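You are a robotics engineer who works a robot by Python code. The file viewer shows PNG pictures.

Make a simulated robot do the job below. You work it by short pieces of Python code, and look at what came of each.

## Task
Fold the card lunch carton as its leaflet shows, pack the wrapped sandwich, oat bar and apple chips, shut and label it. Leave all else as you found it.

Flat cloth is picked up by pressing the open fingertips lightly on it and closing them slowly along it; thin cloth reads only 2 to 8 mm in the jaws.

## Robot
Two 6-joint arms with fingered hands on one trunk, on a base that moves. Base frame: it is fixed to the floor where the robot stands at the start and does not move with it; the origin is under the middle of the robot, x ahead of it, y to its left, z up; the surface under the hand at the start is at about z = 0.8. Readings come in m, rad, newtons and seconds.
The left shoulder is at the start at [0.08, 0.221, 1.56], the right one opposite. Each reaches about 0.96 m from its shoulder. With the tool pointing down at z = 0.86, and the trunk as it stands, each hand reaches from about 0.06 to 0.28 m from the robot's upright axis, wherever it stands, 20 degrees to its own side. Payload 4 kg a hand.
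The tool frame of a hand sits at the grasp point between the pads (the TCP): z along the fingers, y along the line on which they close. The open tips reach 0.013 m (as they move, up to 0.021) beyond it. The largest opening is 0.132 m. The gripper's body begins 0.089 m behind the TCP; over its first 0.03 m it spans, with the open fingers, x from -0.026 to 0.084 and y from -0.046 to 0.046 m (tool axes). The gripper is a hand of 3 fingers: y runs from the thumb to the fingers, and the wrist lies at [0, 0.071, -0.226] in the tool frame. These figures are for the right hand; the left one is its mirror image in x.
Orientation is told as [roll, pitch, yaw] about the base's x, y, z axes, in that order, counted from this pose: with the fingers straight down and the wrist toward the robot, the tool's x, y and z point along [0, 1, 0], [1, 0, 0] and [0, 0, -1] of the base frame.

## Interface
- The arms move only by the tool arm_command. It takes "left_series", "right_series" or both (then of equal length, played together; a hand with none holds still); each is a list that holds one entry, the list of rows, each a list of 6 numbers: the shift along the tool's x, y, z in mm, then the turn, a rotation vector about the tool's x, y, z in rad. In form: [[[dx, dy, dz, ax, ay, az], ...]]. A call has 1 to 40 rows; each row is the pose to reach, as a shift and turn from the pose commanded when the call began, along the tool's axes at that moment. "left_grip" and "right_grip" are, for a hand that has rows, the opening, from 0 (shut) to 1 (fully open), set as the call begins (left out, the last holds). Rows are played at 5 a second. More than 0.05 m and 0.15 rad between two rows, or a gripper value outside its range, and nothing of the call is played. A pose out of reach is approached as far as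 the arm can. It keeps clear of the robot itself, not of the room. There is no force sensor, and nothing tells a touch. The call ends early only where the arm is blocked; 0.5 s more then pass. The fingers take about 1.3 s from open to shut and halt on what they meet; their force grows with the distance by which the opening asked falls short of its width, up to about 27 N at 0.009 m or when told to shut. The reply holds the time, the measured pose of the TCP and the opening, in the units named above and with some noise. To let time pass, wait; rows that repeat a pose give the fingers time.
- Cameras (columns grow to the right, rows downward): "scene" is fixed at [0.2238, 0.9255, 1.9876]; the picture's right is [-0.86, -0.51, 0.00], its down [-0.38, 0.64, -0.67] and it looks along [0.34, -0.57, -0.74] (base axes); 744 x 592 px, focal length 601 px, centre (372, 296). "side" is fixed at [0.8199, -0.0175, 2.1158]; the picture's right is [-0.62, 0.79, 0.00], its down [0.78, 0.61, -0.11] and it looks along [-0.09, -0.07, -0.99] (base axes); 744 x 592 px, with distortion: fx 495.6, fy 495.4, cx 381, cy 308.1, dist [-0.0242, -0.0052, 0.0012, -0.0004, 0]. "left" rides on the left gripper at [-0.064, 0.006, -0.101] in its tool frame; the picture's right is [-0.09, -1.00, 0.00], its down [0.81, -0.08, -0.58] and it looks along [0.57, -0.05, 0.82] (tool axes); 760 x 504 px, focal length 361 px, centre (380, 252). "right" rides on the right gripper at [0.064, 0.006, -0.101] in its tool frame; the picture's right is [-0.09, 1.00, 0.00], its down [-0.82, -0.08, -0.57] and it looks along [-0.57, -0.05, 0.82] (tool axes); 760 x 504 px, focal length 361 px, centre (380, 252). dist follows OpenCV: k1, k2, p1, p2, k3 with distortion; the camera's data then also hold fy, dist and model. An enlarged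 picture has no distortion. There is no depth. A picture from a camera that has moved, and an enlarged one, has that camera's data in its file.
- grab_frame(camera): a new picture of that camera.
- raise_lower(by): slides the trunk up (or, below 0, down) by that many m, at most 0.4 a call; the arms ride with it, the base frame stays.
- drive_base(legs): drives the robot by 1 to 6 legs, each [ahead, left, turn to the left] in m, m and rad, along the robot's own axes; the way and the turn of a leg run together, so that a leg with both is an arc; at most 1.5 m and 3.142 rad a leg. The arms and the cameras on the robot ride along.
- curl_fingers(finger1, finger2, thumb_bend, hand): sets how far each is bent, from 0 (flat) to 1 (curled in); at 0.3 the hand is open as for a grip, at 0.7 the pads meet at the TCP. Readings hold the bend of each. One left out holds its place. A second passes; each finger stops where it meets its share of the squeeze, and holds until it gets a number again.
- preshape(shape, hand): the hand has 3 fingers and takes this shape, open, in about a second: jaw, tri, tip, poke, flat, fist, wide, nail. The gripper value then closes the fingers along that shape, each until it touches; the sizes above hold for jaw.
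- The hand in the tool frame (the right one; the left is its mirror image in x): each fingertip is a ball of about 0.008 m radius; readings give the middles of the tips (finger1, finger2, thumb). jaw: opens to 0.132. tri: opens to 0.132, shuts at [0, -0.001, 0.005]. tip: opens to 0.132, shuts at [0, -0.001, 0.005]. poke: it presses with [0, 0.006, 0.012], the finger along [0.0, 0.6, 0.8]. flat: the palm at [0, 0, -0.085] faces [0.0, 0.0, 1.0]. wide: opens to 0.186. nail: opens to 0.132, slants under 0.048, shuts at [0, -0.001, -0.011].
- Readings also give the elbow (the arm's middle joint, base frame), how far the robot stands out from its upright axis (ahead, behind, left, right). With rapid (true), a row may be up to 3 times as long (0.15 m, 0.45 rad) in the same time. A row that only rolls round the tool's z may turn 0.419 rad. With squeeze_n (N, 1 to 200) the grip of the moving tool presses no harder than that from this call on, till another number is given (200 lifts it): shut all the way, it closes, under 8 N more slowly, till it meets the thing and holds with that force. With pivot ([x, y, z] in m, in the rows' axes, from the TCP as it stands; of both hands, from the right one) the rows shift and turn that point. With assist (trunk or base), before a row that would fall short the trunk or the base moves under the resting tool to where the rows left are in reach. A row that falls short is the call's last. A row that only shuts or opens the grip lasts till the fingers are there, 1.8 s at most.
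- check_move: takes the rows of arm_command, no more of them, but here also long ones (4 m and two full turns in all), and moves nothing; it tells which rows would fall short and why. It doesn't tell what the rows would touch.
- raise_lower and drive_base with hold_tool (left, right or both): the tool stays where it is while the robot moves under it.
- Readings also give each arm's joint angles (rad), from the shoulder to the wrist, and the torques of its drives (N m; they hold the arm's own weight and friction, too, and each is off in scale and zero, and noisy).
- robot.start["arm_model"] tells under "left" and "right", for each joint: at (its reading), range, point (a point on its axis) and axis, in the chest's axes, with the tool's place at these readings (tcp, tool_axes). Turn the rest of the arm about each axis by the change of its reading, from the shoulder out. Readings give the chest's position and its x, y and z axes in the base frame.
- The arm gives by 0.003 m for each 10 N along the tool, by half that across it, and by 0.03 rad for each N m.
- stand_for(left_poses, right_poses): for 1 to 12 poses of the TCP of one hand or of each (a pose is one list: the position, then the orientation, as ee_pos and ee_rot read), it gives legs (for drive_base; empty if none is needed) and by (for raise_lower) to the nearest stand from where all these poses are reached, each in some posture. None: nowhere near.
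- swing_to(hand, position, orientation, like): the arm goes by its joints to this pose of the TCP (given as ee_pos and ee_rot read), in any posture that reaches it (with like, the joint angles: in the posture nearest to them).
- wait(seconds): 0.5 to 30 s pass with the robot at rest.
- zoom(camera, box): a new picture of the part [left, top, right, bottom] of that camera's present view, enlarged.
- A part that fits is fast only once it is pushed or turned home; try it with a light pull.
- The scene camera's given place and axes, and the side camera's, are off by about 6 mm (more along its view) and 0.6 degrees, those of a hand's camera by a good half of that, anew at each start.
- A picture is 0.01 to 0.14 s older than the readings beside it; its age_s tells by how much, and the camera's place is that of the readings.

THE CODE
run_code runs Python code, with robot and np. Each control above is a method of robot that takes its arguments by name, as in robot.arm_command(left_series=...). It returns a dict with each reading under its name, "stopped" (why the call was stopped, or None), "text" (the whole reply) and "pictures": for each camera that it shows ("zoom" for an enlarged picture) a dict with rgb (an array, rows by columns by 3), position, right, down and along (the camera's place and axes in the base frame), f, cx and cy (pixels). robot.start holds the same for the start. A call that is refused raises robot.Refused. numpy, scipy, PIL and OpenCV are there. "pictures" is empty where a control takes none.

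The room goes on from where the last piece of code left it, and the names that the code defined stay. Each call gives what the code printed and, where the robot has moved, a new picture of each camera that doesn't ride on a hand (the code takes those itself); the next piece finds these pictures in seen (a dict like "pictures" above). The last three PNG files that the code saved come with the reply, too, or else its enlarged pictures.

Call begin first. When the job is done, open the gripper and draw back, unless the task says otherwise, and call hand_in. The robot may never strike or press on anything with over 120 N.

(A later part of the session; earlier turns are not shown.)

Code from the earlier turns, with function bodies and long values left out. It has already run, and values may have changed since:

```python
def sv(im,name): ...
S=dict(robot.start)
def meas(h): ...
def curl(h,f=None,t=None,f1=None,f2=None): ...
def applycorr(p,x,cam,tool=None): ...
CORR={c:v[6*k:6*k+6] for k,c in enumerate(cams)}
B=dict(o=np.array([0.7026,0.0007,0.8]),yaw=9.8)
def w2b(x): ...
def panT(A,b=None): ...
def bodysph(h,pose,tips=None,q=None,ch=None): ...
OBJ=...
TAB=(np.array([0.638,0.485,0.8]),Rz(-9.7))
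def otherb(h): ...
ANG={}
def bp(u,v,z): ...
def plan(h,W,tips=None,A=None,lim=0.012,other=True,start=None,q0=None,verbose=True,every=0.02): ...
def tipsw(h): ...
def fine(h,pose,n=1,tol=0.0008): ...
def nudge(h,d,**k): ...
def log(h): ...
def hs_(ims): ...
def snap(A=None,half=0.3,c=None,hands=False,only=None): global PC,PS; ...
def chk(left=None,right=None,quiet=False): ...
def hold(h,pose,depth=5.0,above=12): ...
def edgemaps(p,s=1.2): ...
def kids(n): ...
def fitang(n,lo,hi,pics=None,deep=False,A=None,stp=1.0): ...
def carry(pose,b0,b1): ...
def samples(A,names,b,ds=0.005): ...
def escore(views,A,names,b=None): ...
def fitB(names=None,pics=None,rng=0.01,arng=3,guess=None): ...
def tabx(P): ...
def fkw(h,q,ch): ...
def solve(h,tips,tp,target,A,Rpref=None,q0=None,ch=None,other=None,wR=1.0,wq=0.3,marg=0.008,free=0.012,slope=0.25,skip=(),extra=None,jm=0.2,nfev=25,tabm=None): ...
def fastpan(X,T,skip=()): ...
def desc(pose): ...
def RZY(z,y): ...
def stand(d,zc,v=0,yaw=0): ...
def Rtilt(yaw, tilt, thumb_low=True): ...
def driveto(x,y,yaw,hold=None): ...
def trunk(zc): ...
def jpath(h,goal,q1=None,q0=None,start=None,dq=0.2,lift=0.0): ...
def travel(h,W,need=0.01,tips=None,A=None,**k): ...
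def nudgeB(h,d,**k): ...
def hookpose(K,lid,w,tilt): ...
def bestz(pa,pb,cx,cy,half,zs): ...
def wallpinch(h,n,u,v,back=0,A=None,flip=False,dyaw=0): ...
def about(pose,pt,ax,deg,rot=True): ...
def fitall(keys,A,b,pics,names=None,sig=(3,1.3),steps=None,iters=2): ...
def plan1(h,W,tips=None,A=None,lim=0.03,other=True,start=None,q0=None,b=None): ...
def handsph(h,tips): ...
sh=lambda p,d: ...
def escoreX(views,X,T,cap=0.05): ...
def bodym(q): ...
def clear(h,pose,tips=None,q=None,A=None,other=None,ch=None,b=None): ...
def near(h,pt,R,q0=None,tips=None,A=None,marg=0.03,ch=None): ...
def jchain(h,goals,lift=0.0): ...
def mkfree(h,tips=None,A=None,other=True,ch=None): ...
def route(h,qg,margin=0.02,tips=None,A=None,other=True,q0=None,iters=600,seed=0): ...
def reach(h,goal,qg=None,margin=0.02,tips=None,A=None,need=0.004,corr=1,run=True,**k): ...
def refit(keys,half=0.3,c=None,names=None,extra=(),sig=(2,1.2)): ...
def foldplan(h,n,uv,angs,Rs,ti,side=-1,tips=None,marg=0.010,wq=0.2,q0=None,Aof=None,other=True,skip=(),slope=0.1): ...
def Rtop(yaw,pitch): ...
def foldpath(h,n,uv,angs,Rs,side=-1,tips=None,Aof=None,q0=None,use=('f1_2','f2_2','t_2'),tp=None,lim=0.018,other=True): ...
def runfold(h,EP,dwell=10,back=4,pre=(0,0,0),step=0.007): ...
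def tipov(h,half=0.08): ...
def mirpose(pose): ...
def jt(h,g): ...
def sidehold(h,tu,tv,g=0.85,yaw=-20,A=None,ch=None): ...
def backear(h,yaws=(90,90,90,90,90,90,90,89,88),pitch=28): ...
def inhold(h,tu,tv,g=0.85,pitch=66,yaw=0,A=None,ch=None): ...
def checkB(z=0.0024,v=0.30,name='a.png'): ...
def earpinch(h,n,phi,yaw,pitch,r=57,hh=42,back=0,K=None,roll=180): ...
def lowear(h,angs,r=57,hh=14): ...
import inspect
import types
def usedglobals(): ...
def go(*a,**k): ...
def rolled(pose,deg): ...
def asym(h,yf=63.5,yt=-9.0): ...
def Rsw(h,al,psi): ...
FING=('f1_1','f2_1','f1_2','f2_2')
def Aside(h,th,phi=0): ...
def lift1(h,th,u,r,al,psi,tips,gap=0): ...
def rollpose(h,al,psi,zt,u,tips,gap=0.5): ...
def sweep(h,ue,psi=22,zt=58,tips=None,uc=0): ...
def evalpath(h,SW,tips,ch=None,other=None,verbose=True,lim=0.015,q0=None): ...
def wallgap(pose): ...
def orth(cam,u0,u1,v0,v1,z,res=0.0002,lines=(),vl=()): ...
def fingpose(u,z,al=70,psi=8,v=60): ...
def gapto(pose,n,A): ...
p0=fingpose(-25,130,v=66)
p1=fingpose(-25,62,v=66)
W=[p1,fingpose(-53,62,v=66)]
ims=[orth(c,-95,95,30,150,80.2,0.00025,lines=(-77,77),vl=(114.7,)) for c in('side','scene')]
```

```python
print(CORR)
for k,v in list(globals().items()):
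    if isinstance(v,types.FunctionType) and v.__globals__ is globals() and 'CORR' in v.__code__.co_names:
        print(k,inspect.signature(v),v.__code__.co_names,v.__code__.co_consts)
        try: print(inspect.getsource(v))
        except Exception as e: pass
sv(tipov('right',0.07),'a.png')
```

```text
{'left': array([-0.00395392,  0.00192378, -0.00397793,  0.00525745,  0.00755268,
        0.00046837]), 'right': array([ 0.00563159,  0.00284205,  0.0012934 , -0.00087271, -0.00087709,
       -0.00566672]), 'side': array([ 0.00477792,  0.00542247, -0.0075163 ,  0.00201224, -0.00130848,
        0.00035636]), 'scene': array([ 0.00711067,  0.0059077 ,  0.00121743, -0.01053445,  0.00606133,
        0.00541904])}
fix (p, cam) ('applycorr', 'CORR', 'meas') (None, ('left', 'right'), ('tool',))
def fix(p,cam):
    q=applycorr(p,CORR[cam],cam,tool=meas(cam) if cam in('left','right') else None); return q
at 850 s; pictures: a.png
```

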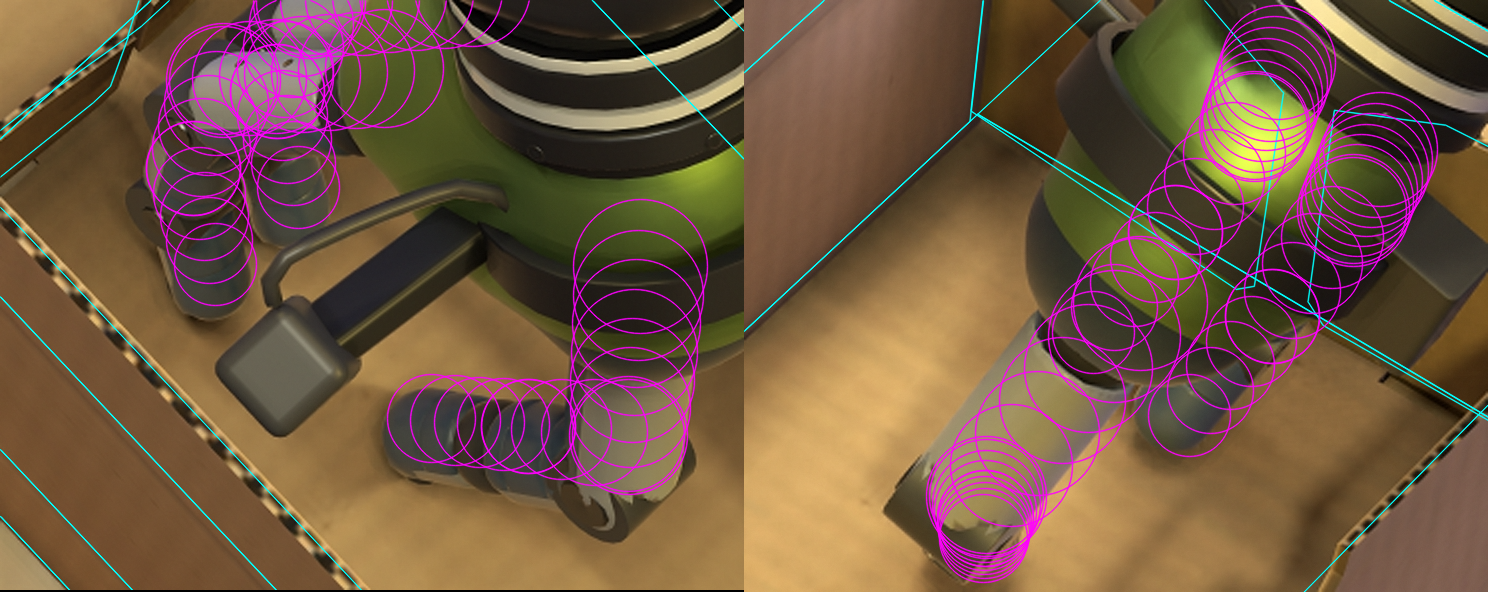

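```python
WOFF=np.zeros(3)
def fix(p,cam):
    q=applycorr(p,CORR[cam],cam,tool=meas(cam) if cam in('left','right') else None)
    if cam in('side','scene'): q=dict(q); q['position']=np.array(q['position'])+WOFF
    return q
def reshift(d):
    d=np.array(d,float)/1000; WOFF[:]+=d; B['o']=B['o']+d*[1,1,0]; TAB[0][:2]+=d[:2]
    for k,v in list(OBJ.items()): OBJ[k]=(v[0]+d[0],v[1]+d[1])+tuple(v[2:])
reshift((-3.8,-0.9,0))
p0=fingpose(-25,125,v=66); p1=fingpose(-25,62,v=66)
reach('left',p0)
go(left=[p1,fingpose(-46,62,v=66)],quiet=True); fine('left',fingpose(-46,62,v=66),2); go(left=fingpose(-53,62,v=66),step=0.003)
sv(tipov('left',0.06),'b.png')
go(left=[p1,fingpose(-20,125,psi=15,v=66),fingpose(-100,140,al=40,psi=20,v=170)],quiet=True)
ims=[orth(c,-95,95,30,150,80.2,0.00025,lines=(-77,77),vl=(114.7,)) for c in('side','scene')]
ims.append(orth('side',-95,95,30,150,2.4,0.00025,lines=(-77,77),vl=(114.7,)))
sv(hs_(ims),'a.png')
```

```text
l e0 m0.03 dq0.06 [-0.2  0.1  2.  -0.4 -2.  -1.4] eFL:24(t_2) F:29(f1_2)
left p [0.5951 0.1539 0.9079] rpy [  8.1 -19.9 -98.9] err mm [-1.3  0.4 -0.6] deg [ 0.  -0.1  0.1] w 0.0588 fingers q [-0.21  0.07  1.98 -0.4  -1.98 -1.44]
left p [0.5765 0.1565 0.845 ] rpy [  7.9 -20.4 -98.9] err mm [ 0.9 -0.3 -0.5] deg [-0.4  0.1  0.1] w 0.0588 fingers q [-0.22 -0.02  1.89 -0.37 -1.83 -1.36]
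left p [0.5708 0.1568 0.845 ] rpy [  7.9 -20.4 -98.9] err mm [ 2.1 -1.1 -0.5] deg [-0.4  0.1  0.1] w 0.0588 fingers q [-0.22 -0.04  1.9  -0.37 -1.83 -1.36]
at 861 s; pictures: scene, side, b.png, a.png
```

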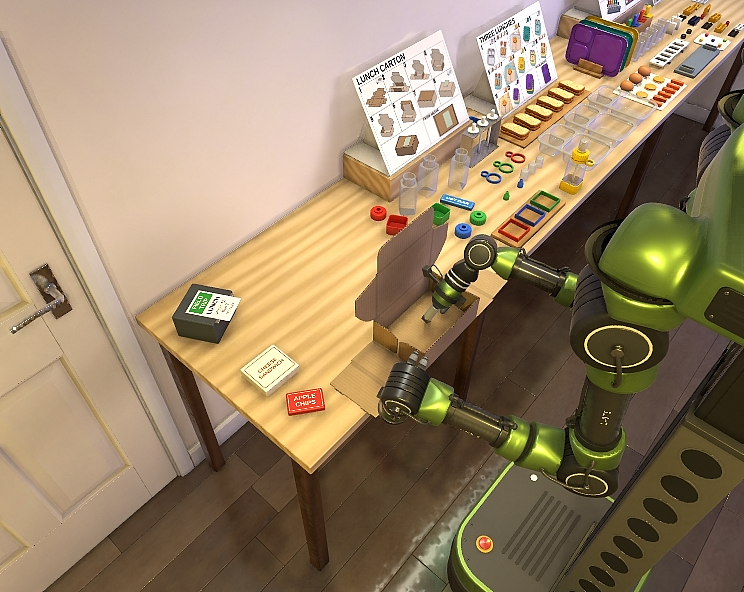

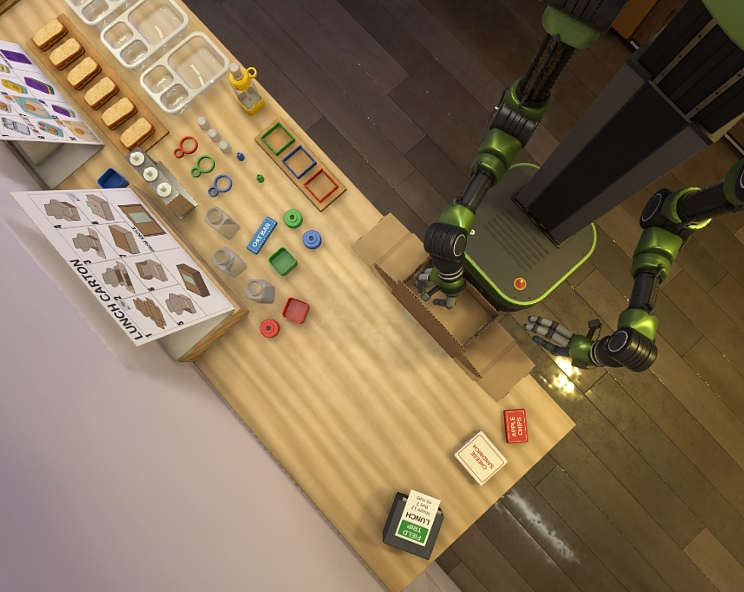

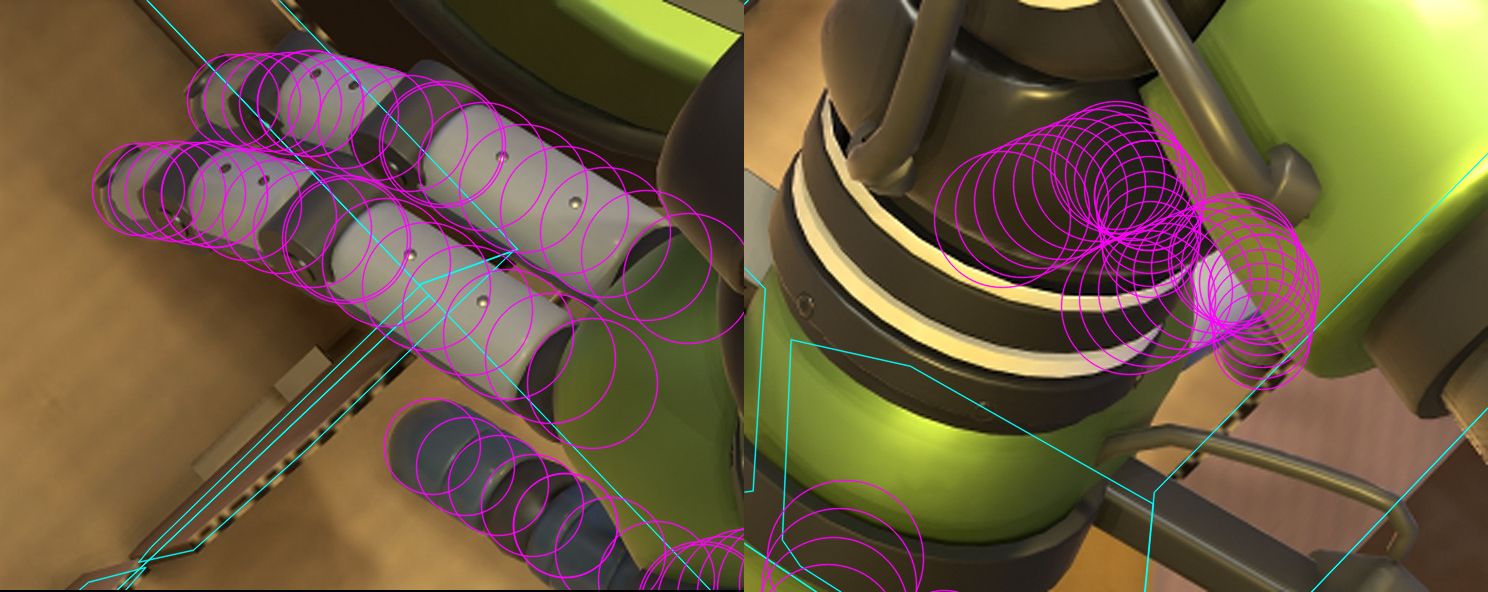

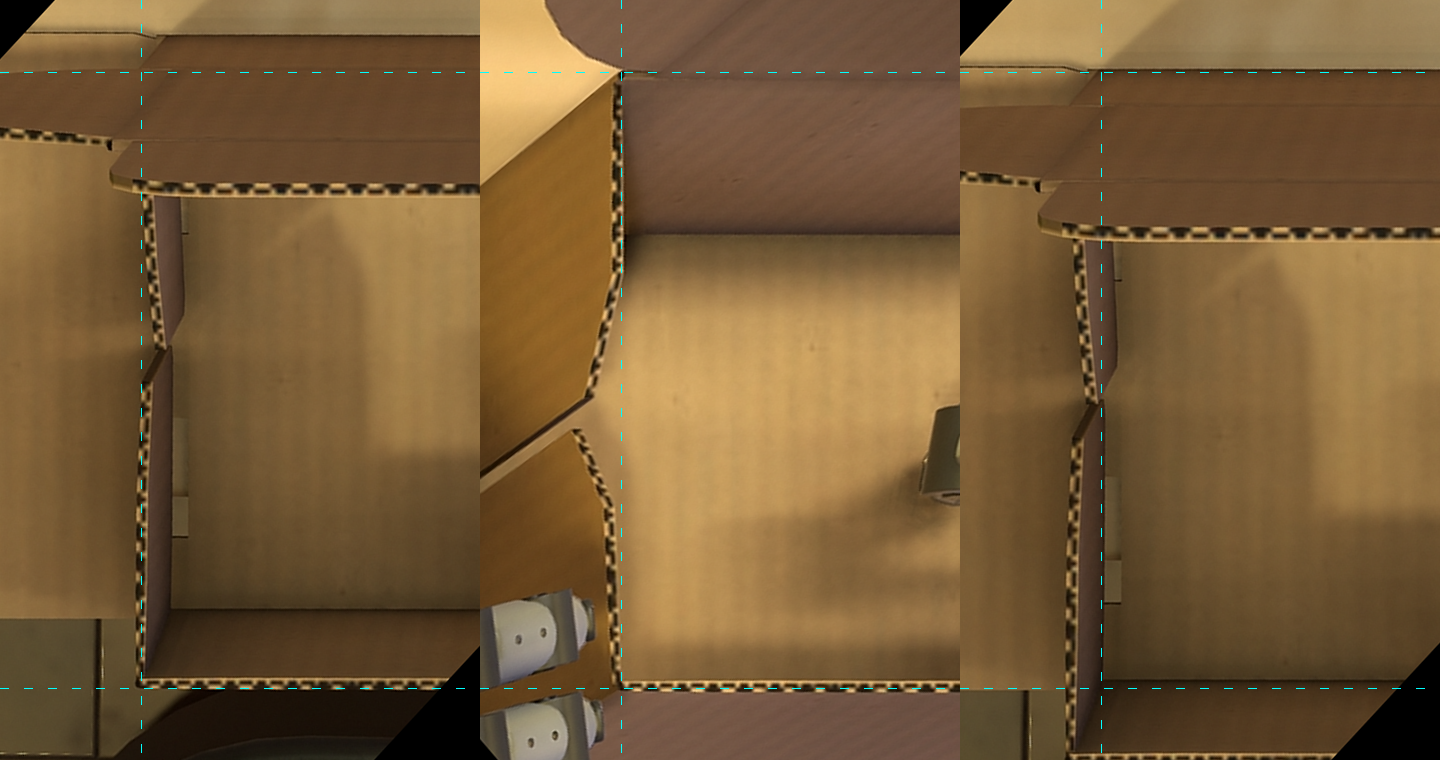

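```python
ANG['F']=90
tl=S['left_fingertips']
SW=sweep('left',-66.5,tips=tl)
res=evalpath('left',SW[:7],tl,other=otherb('left'))
pre1=sh(SW[0][0],(-50,0,-8)); pre2=sh(SW[0][0],(0,0,-6))
reach('left',pre1,res[0][3]); fine('left',pre1,1)
plan1('left',[pre2])
go(left=sh(pre2,(-8,0,0)),step=0.012,quiet=True); fine('left',pre2,2)
sv(tipov('left',0.08),'a.png')
```

```text
th0 e0 m0.64 [-69. 250. -75.] [ 0.7  0.2  0.7  0.8 -1.4 -2.3] iL:-0(f2_1) table:5(f2_2)
th8 e0 m0.58 [-69. 252. -54.] [ 0.7  0.2  0.8  0.8 -1.4 -2.2] iL:0(f2_2) table:9(f2_2)
th18 e0 m0.52 [-69. 251. -32.] [ 0.7  0.1  1.   0.8 -1.5 -2.1] iL:2(f1_2)
th30 e0 m0.45 [-69. 245.  -5.] [ 0.7  0.1  1.2  0.8 -1.6 -2. ] iL:2(f1_2)
th42 e0 m0.41 [-69. 234.  22.] [ 0.7  0.   1.3  0.8 -1.6 -1.9] iL:2(f1_2)
th54 e0 m0.39 [-69. 216.  44.] [ 0.6 -0.1  1.4  0.8 -1.6 -1.9] iL:2(f1_2)
th64 e0 m0.43 [-44. 195.  57.] [ 0.5 -0.   1.5  0.9 -1.6 -1.8] iL:0(f1_2) table:13(t_0)
l e0 m0.35 dq0.05 [ 0.8  0.1  0.8  0.8 -1.4 -2.3] SL:25(t_2) iL:27(t_2) pL:27(t_2)
left p [0.5219 0.2892 0.7178] rpy [-81.8 -89.8   4.8] err mm [-1.9  0.3  0.8] deg [-0.   0.2  0.1] w 0.0588 fingers q [ 0.81  0.1   0.83  0.79 -1.43 -2.3 ]
left p [0.525  0.2877 0.7145] rpy [  74.1  -89.7 -150.9] err mm [ 1.2 -1.2 -2.5] deg [ 0.1 -0.2  0.3] w 0.0588 fingers q [ 0.8   0.1   0.82  0.8  -1.42 -2.3 ]
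l e0 m0.59 dq0.05 [ 0.7  0.3  0.6  0.8 -1.3 -2.3] table:5(f2_2) iL:6(f2_1)
left p [0.5727 0.2813 0.7194] rpy [-104.5  -89.9   27.5] err mm [0. 0. 0.] deg [0. 0. 0.] w 0.0588 fingers q [ 0.71  0.23  0.66  0.85 -1.34 -2.28]
at 871 s; pictures: scene, side, a.png
```

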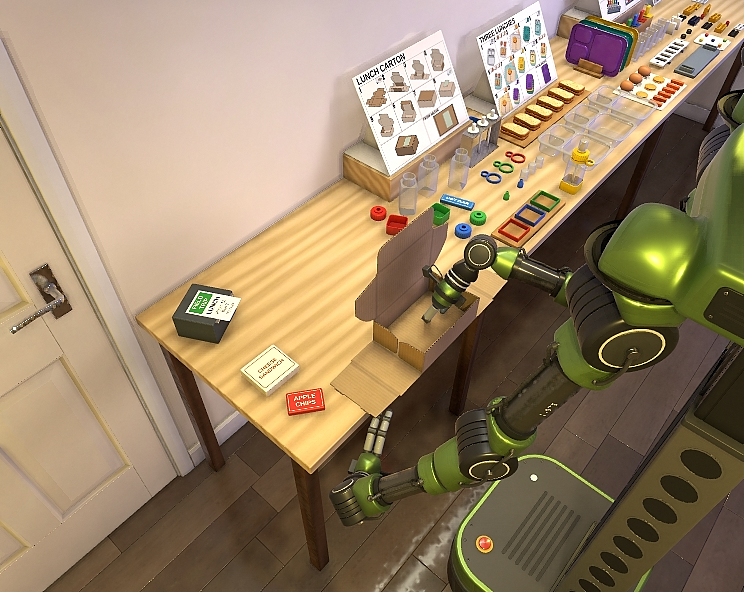

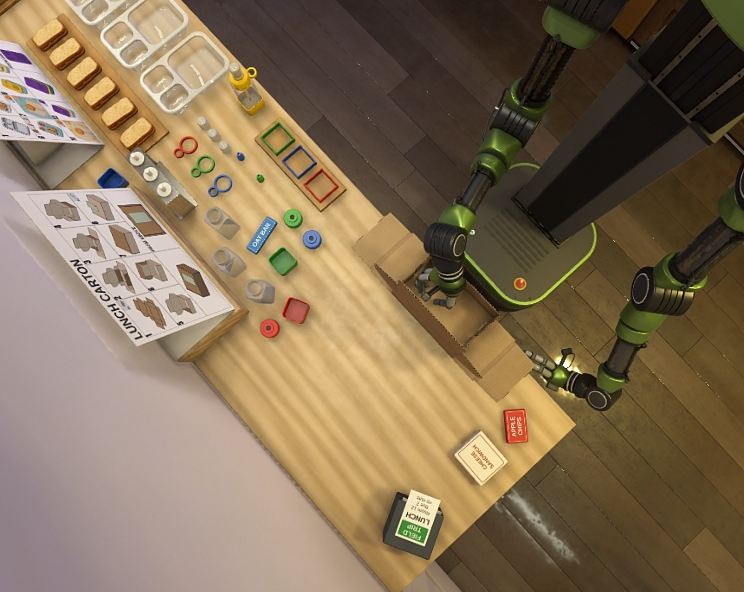

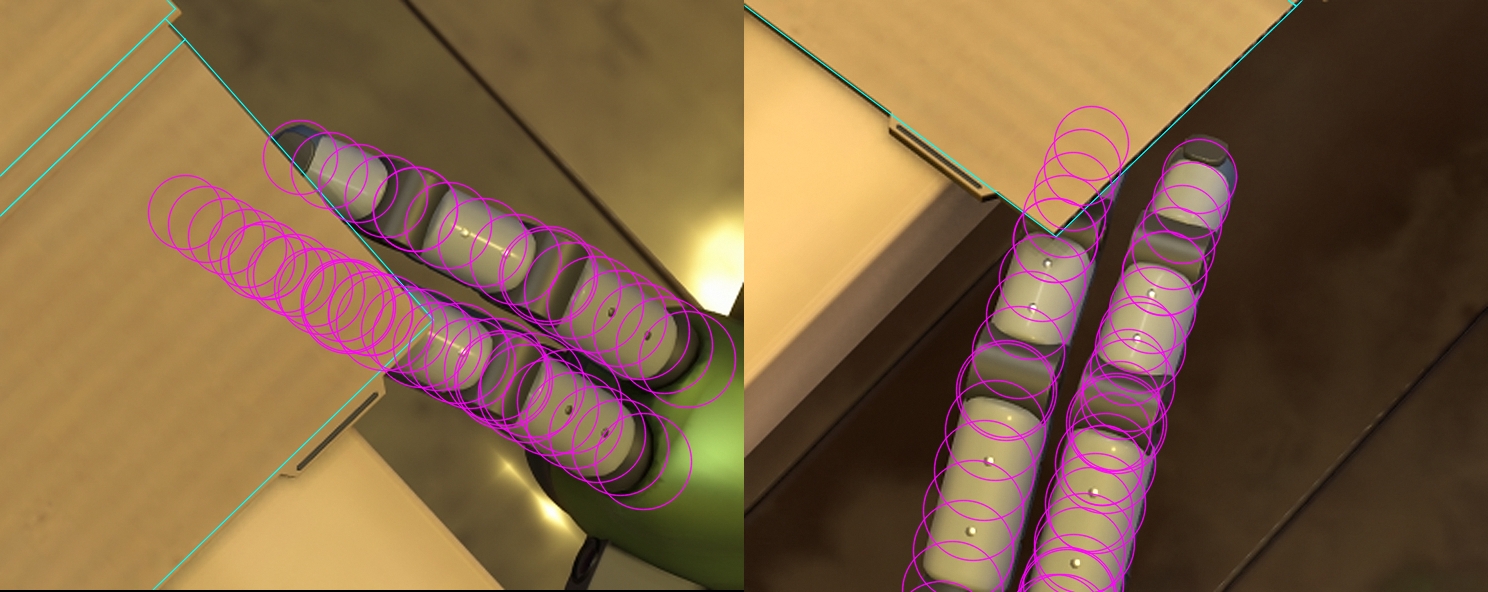

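```python
def sweep(h,ue,psi=22,zt=57,tips=None,uc=0,du=12):
    tips=tips or asym(h); out=[]
    for th,u,r,al in [(0,ue,42,0),(7,ue,43,0),(13,ue+3,44,0),(18,ue+du,46,0),(30,ue+du,50,0),(42,ue+du,54,0),(54,ue+du+2,56,0),(64,ue+du+18,54,0),(74,(ue+uc)/2+20,52,0),(83,uc,49,0)]:
        p,A=lift1(h,th,u,r,al,psi,tips); out.append((p,A,'th%d'%th))
    for al in (0,10,20,30,40,50,60,70,80,88):
        p,A,phi,r=rollpose(h,al,psi,zt,uc,tips); out.append((p,A,'al%d phi%d r%.0f'%(al,phi,r)))
    return out
SW=sweep('left',-66.5,tips=tl)
plan('left',[a[0] for a in SW[:11]],tl,[a[1] for a in SW[:11]])
```

```text
l0 e0 m0.65 dq0.03 [ 0.7  0.2  0.7  0.8 -1.4 -2.3] iL:-0(f2_1) table:5(f2_2)
l1 e0 m0.58 dq0.15 [ 0.7  0.2  0.8  0.8 -1.4 -2.2] iL:0(f2_2) table:7(f2_2)
l2 e0 m0.55 dq0.08 [ 0.7  0.1  0.9  0.8 -1.5 -2.1] iL:0(f1_2)
l3 e0 m0.53 dq0.04 [ 0.7  0.1  1.   0.8 -1.5 -2.1] iL:0(f1_2) table:8(t_2)
l4 e0 m0.46 dq0.09 [ 0.7  0.1  1.1  0.8 -1.5 -2. ] iL:-0(f1_2) table:3(t_2)
l5 e0 m0.42 dq0.08 [ 0.7  0.   1.3  0.8 -1.6 -1.9] iL:-0(f1_2) table:3(t_2)
l6 e0 m0.40 dq0.06 [ 0.6 -0.   1.4  0.8 -1.6 -1.8] iL:-0(f1_2)
l7 e0 m0.41 dq0.04 [ 0.5 -0.   1.4  0.9 -1.6 -1.8] iL:0(f1_2) table:10(t_0)
l8 e0 m0.45 dq0.04 [ 0.5 -0.   1.4  0.9 -1.5 -1.7] iL:0(f1_2) table:10(t_0)
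l9 e0 m0.50 dq0.03 [ 0.4  0.   1.4  0.9 -1.5 -1.7] iL:-0(f1_2)
l10 e0 m0.54 dq0.03 [ 0.3 -0.   1.5  0.9 -1.4 -1.6] iL:0(f1_2) SL:1(t_2) eFL:3(t_2) eKL:7(t_2)
at 871 s; pictures: none, as the robot has not moved
```

```python
SW=sweep('left',-66.5,tips=tl,du=10)
go(left=[a[0] for a in SW[:7]],step=0.007)
snap(SW[6][1],half=0.22,c=bp(0,130,60)); log('right')
```

```text
left p [0.5783 0.2448 0.8444] rpy [-108.8  -89.8   32. ] err mm [-1.4 -0.7 -0. ] deg [-0.1  0.2  0.2] w 0.0589 fingers q [ 0.61 -0.04  1.42  0.85 -1.61 -1.84]
cmd z 8.3 meas 19.7 tips [[19.8, -67.9, 20.8], [-3.2, -67.6, 13.1], [8.3, -18.4, 14.6]] tq [-2.79 -1.03 -3.08 -0.02 -1.18  0.3 ]
at 876 s; pictures: scene, side, s.png
```

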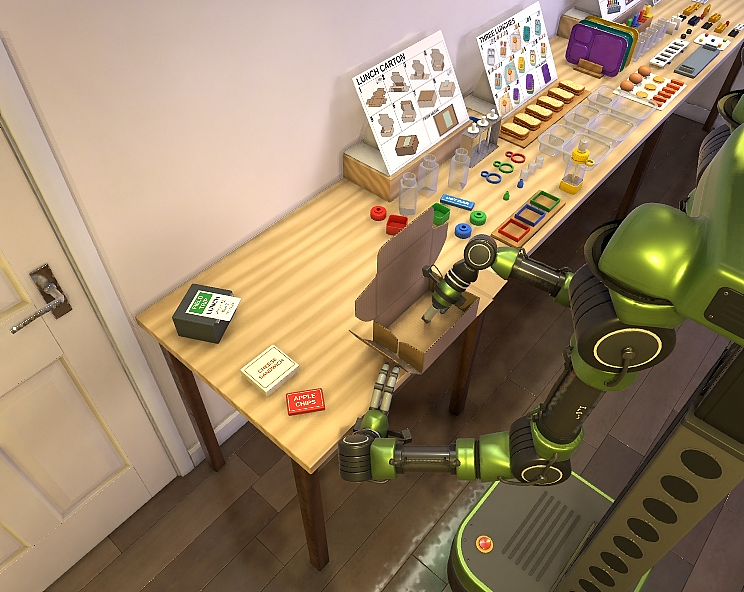

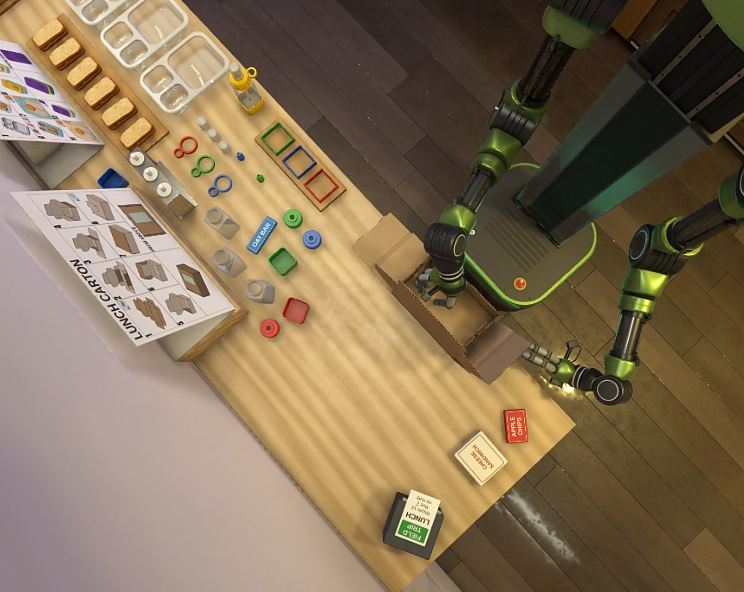

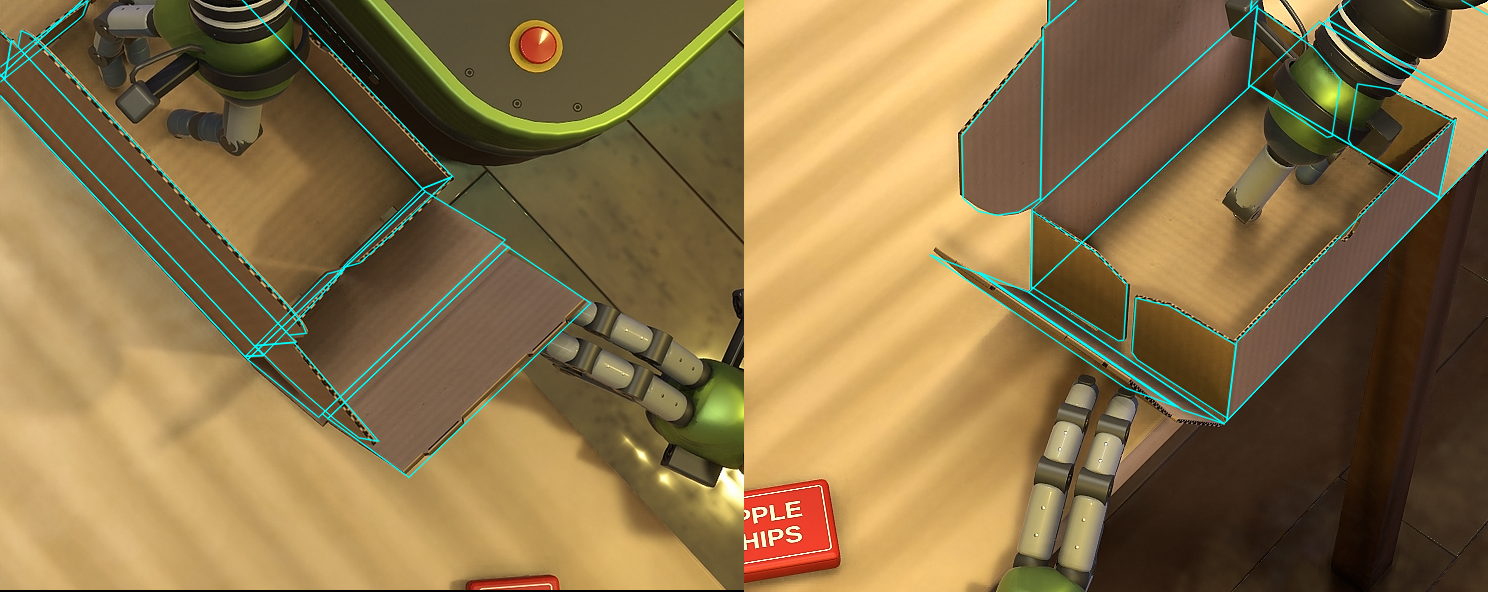

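```python
go(left=[a[0] for a in SW[7:13]],step=0.007)
snap(SW[12][1],half=0.18,c=bp(0,100,60)); log('right')
```

```text
left p [0.6194 0.1534 0.8663] rpy [ 21.9 -70.2 -98.8] err mm [-0.5  2.3 -0.3] deg [-0.2  0.1  0.1] w 0.0575 fingers q [ 0.24 -0.07  1.72  0.53 -1.46 -1.47]
cmd z 8.3 meas 19.6 tips [[19.8, -68.0, 20.8], [-3.2, -67.7, 13.1], [8.4, -18.5, 14.4]] tq [-2.75 -0.59 -2.84  0.06 -1.16  0.37]
at 881 s; pictures: scene, side, s.png
```

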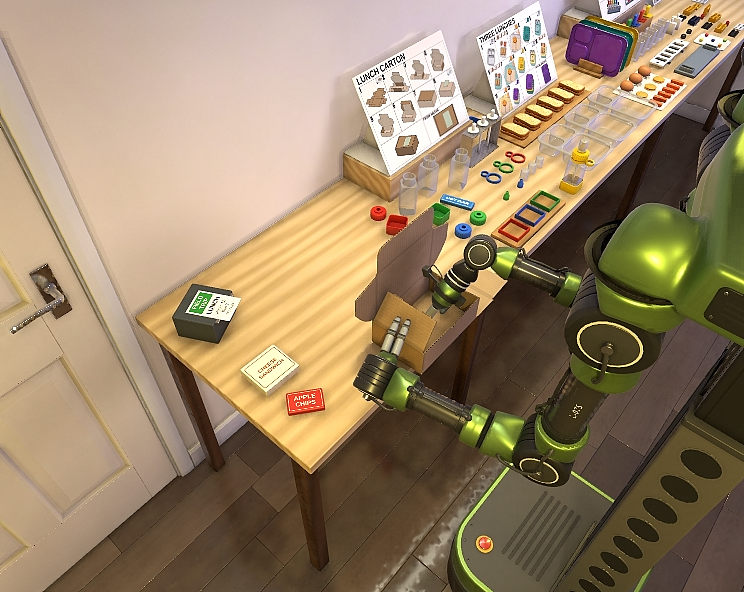

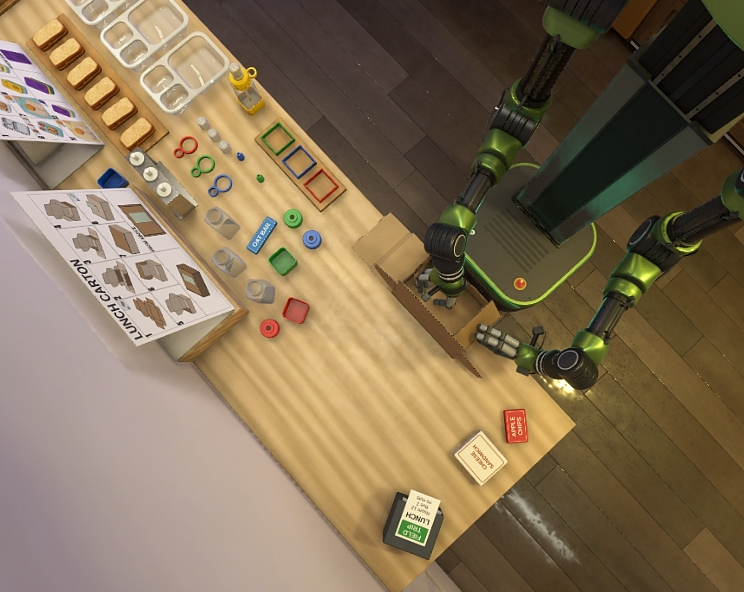

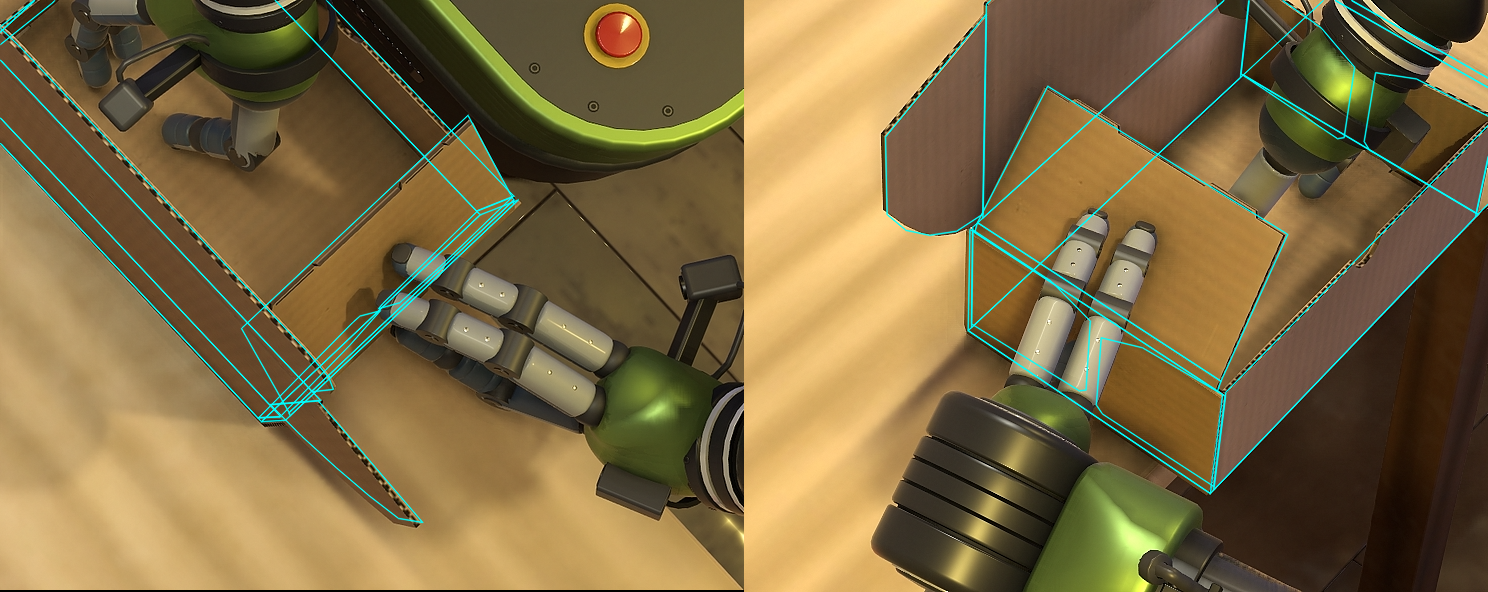

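```python
go(left=[a[0] for a in SW[13:18]],step=0.007,ang=0.07)
snap(SW[17][1],half=0.18,c=bp(0,100,60)); log('right'); print(S['left_fingertips'],SW[17][2])
```

```text
left p [0.6176 0.1436 0.8639] rpy [ 21.9 -20.3 -99. ] err mm [-1.1  0.2 -0.4] deg [-0.3  0.1  0. ] w 0.057 fingers q [-0.26 -0.04  1.92 -0.44 -1.68 -1.19]
cmd z 8.3 meas 19.7 tips [[19.8, -68.2, 20.8], [-3.1, -67.9, 13.1], [8.4, -18.7, 14.6]] tq [-2.73  0.15 -2.83  0.01 -1.18  0.37]
[[-0.0118, 0.0611, 0.0088], [0.0121, 0.0645, 0.0051], [-0.0002, -0.0091, 0.0043]] al70 phi108 r54
at 885 s; pictures: scene, side, s.png
```

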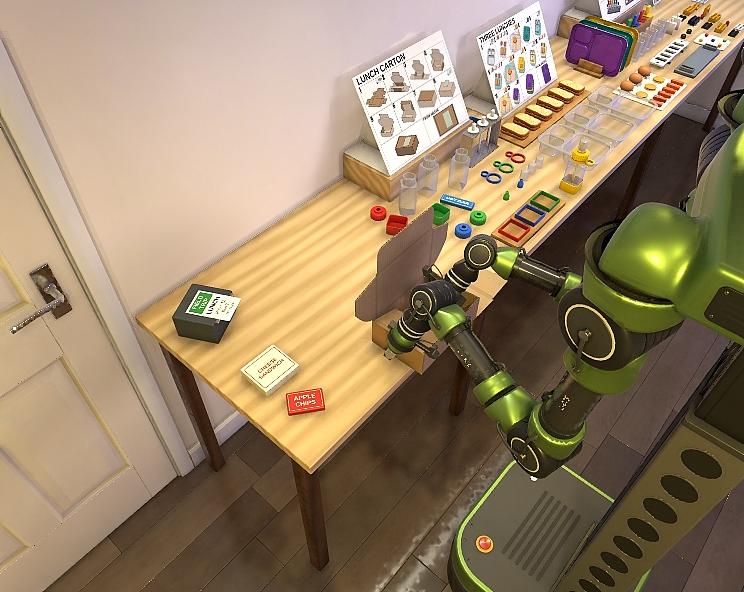

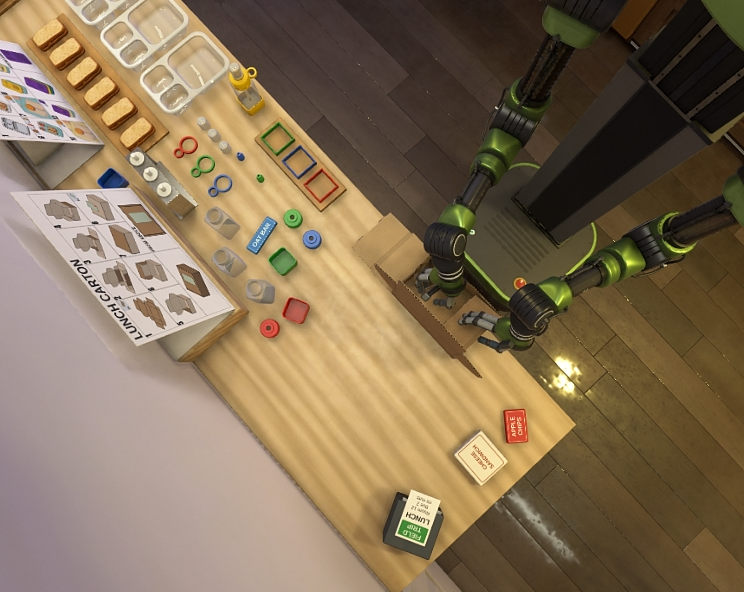

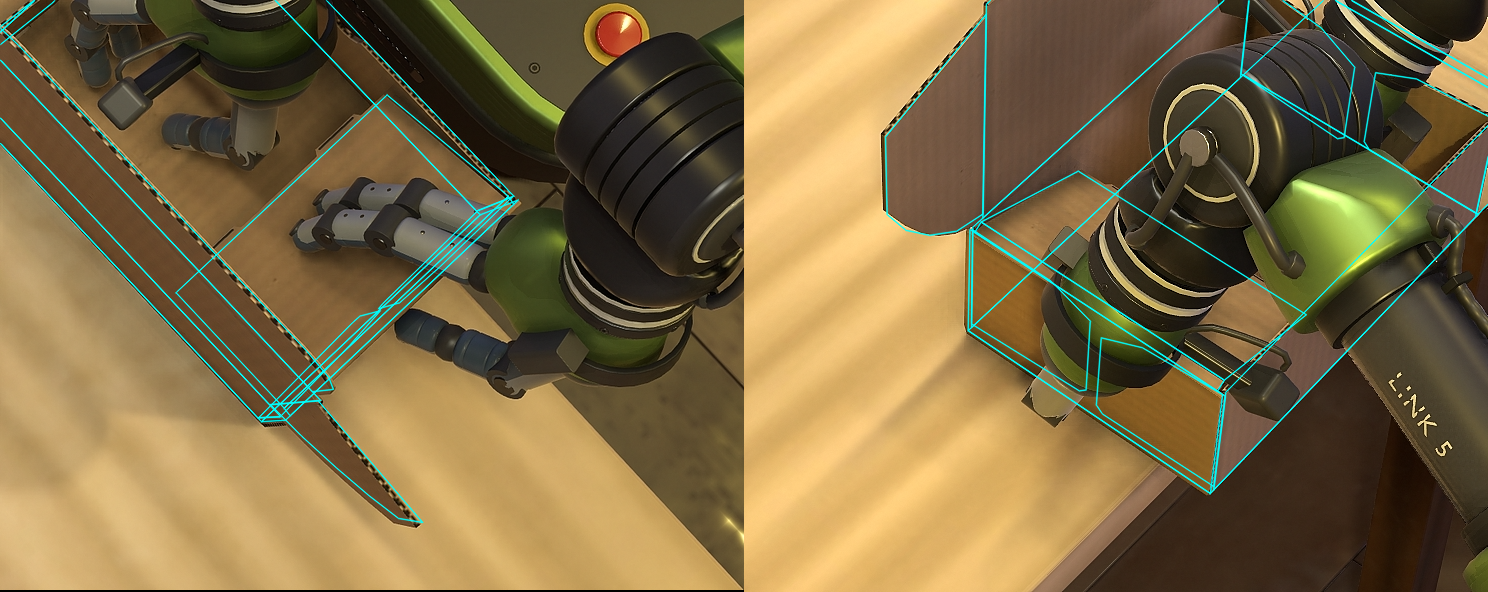

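```python
go(left=[a[0] for a in SW[18:]],step=0.007,ang=0.07)
def phinow(h):
    s=1 if h=='left' else -1; n='iL' if s>0 else 'iR'
    X,r,l=bodysph(h,meas(h)); k=np.isin(l,FING)
    for phi in np.arange(60,186,1.0):
        Rp,t=panT(Aside(h,90,phi))[n]; d=((X[k]-t-Rp@np.array([0,s*0.24,0]))@(-Rp[:,2])-r[k]-0.0012)
        if d.min()>=0: break
    print('phi',phi,'tips',np.round(w2b(tipsw(h))*1000).tolist()); return phi
phinow('left')
curl('left',f=0.47); phinow('left')
nudge('left',[0,0,-12],step=0.005,quiet=True); phinow('left')
curl('left',f=0.56); ph=phinow('left')
snap(Aside('left',90,ph),half=0.15,c=bp(0,100,50)); log('right')
```

```text
left p [0.6177 0.1404 0.8622] rpy [ 21.9  -2.3 -99.2] err mm [-0.7 -1.1  0.3] deg [-0.3  0.2 -0.1] w 0.0574 fingers q [-0.44  0.02  1.82 -0.76 -1.78 -1.16]
phi 129.0 tips [[-10.0, 56.0, 52.0], [10.0, 54.0, 65.0], [-1.0, 128.0, 58.0]]
left curl [[-0.0119, 0.0612, 0.0049], [0.0121, 0.0429, 0.0035], [-0.0003, -0.0085, 0.0019]] [0.38, 0.49, 0.68] 0.0565 None
phi 131.0 tips [[-12.0, 56.0, 54.0], [10.0, 74.0, 64.0], [-2.0, 126.0, 59.0]]
phi 135.0 tips [[-13.0, 59.0, 45.0], [10.0, 65.0, 52.0], [-1.0, 129.0, 46.0]]
left curl [[-0.0119, 0.0402, 0.0061], [0.0121, 0.0254, 0.0046], [0.0004, -0.0093, 0.0042]] [0.51, 0.59, 0.7] 0.0352 None
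phi 167.0 tips [[-12.0, 78.0, 39.0], [10.0, 94.0, 49.0], [-1.0, 128.0, 44.0]]
cmd z 8.3 meas 19.9 tips [[19.8, -67.8, 20.9], [-3.4, -68.0, 13.5], [8.3, -18.3, 14.9]] tq [-1.   -0.69 -3.23 -0.54 -1.23  0.22]
at 890 s; pictures: scene, side, s.png
```

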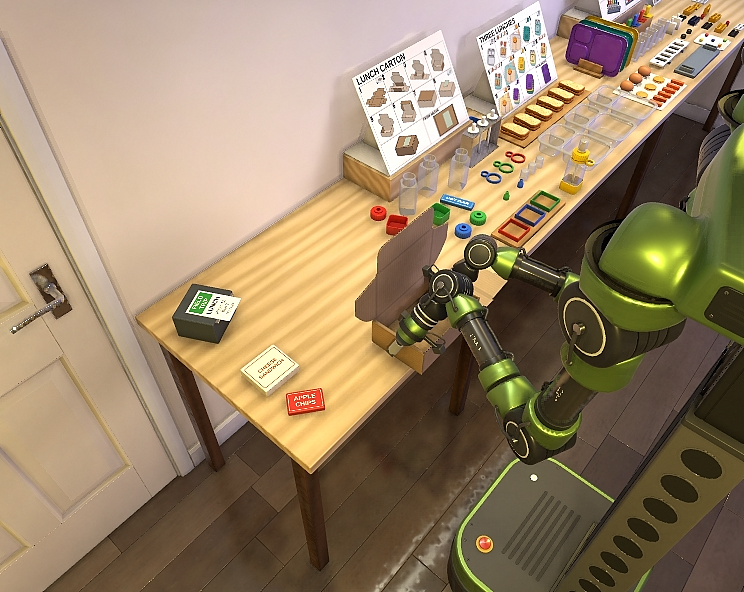

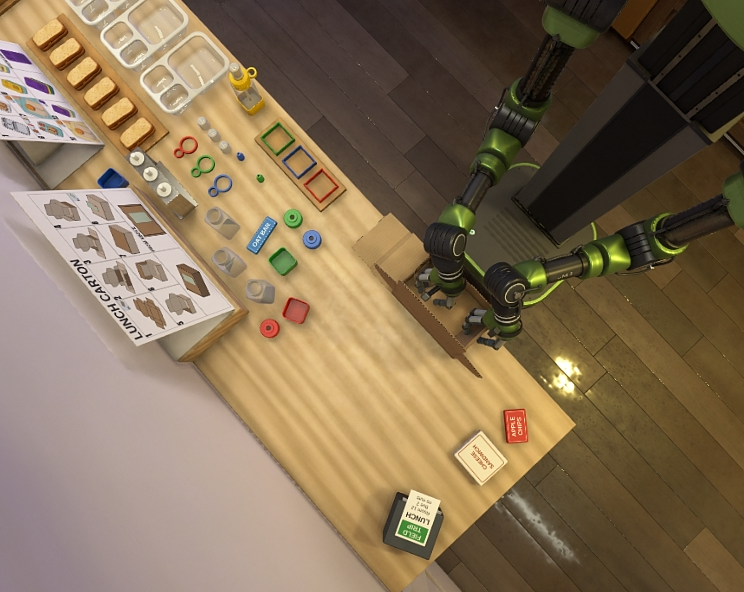

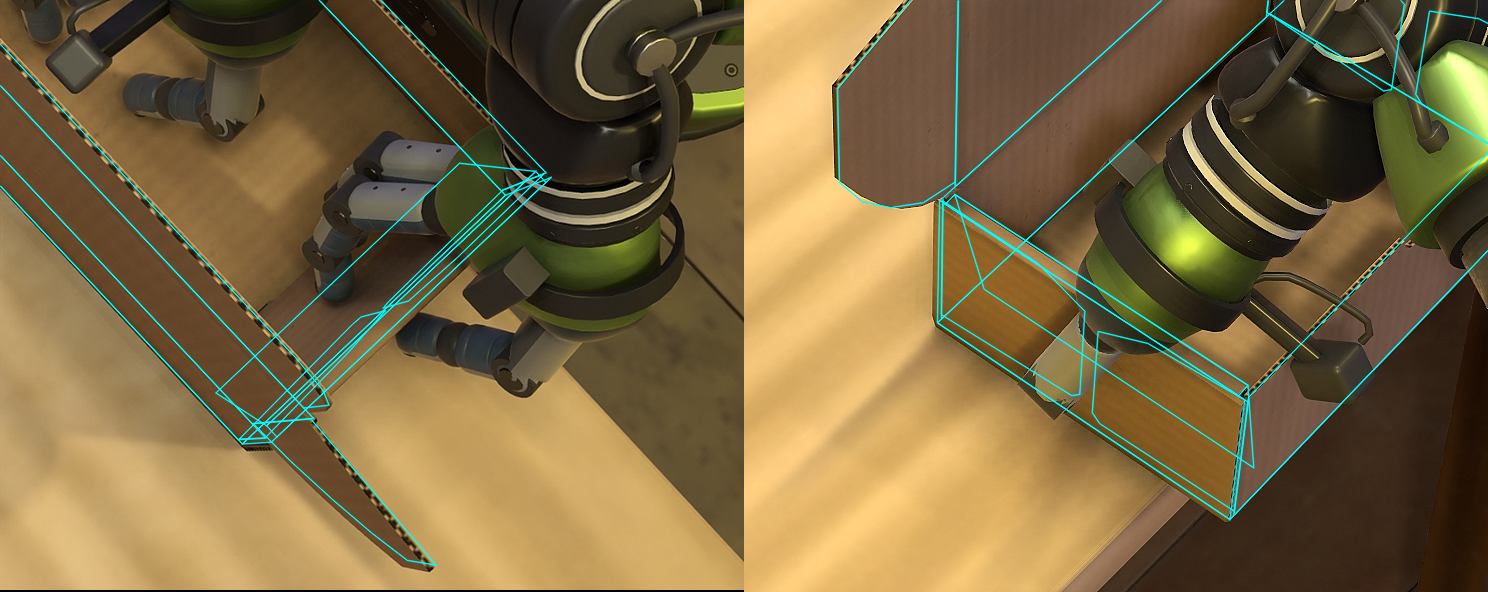

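```python
nudgeB('left',[0,-1.5,-11],step=0.004,quiet=True); phinow('left')
curl('left',f=0.61); phinow('left')
curl('left',f=0.66); ph=phinow('left')
snap(Aside('left',90,180),half=0.15,c=bp(0,100,50)); log('right')
```

```text
phi 163.0 tips [[-13.0, 85.0, 31.0], [10.0, 89.0, 41.0], [-1.0, 128.0, 35.0]]
left curl [[-0.0124, 0.0269, 0.0074], [0.0121, 0.0252, 0.0059], [0.0001, -0.0105, 0.0054]] [0.58, 0.6, 0.7] 0.0247 None
phi 168.0 tips [[-11.0, 90.0, 27.0], [11.0, 92.0, 38.0], [-0.0, 127.0, 33.0]]
left curl [[-0.012, 0.0246, 0.008], [0.0118, 0.0236, 0.0074], [0.0002, -0.012, 0.0045]] [0.59, 0.6, 0.69] 0.0241 None
phi 168.0 tips [[-10.0, 91.0, 29.0], [11.0, 92.0, 38.0], [-0.0, 127.0, 35.0]]
cmd z 8.3 meas 20.0 tips [[19.8, -67.7, 21.1], [-3.3, -67.9, 13.6], [8.2, -18.2, 14.9]] tq [-0.27 -1.19 -3.63 -0.83 -1.42  0.33]
at 894 s; pictures: scene, side, s.png
```

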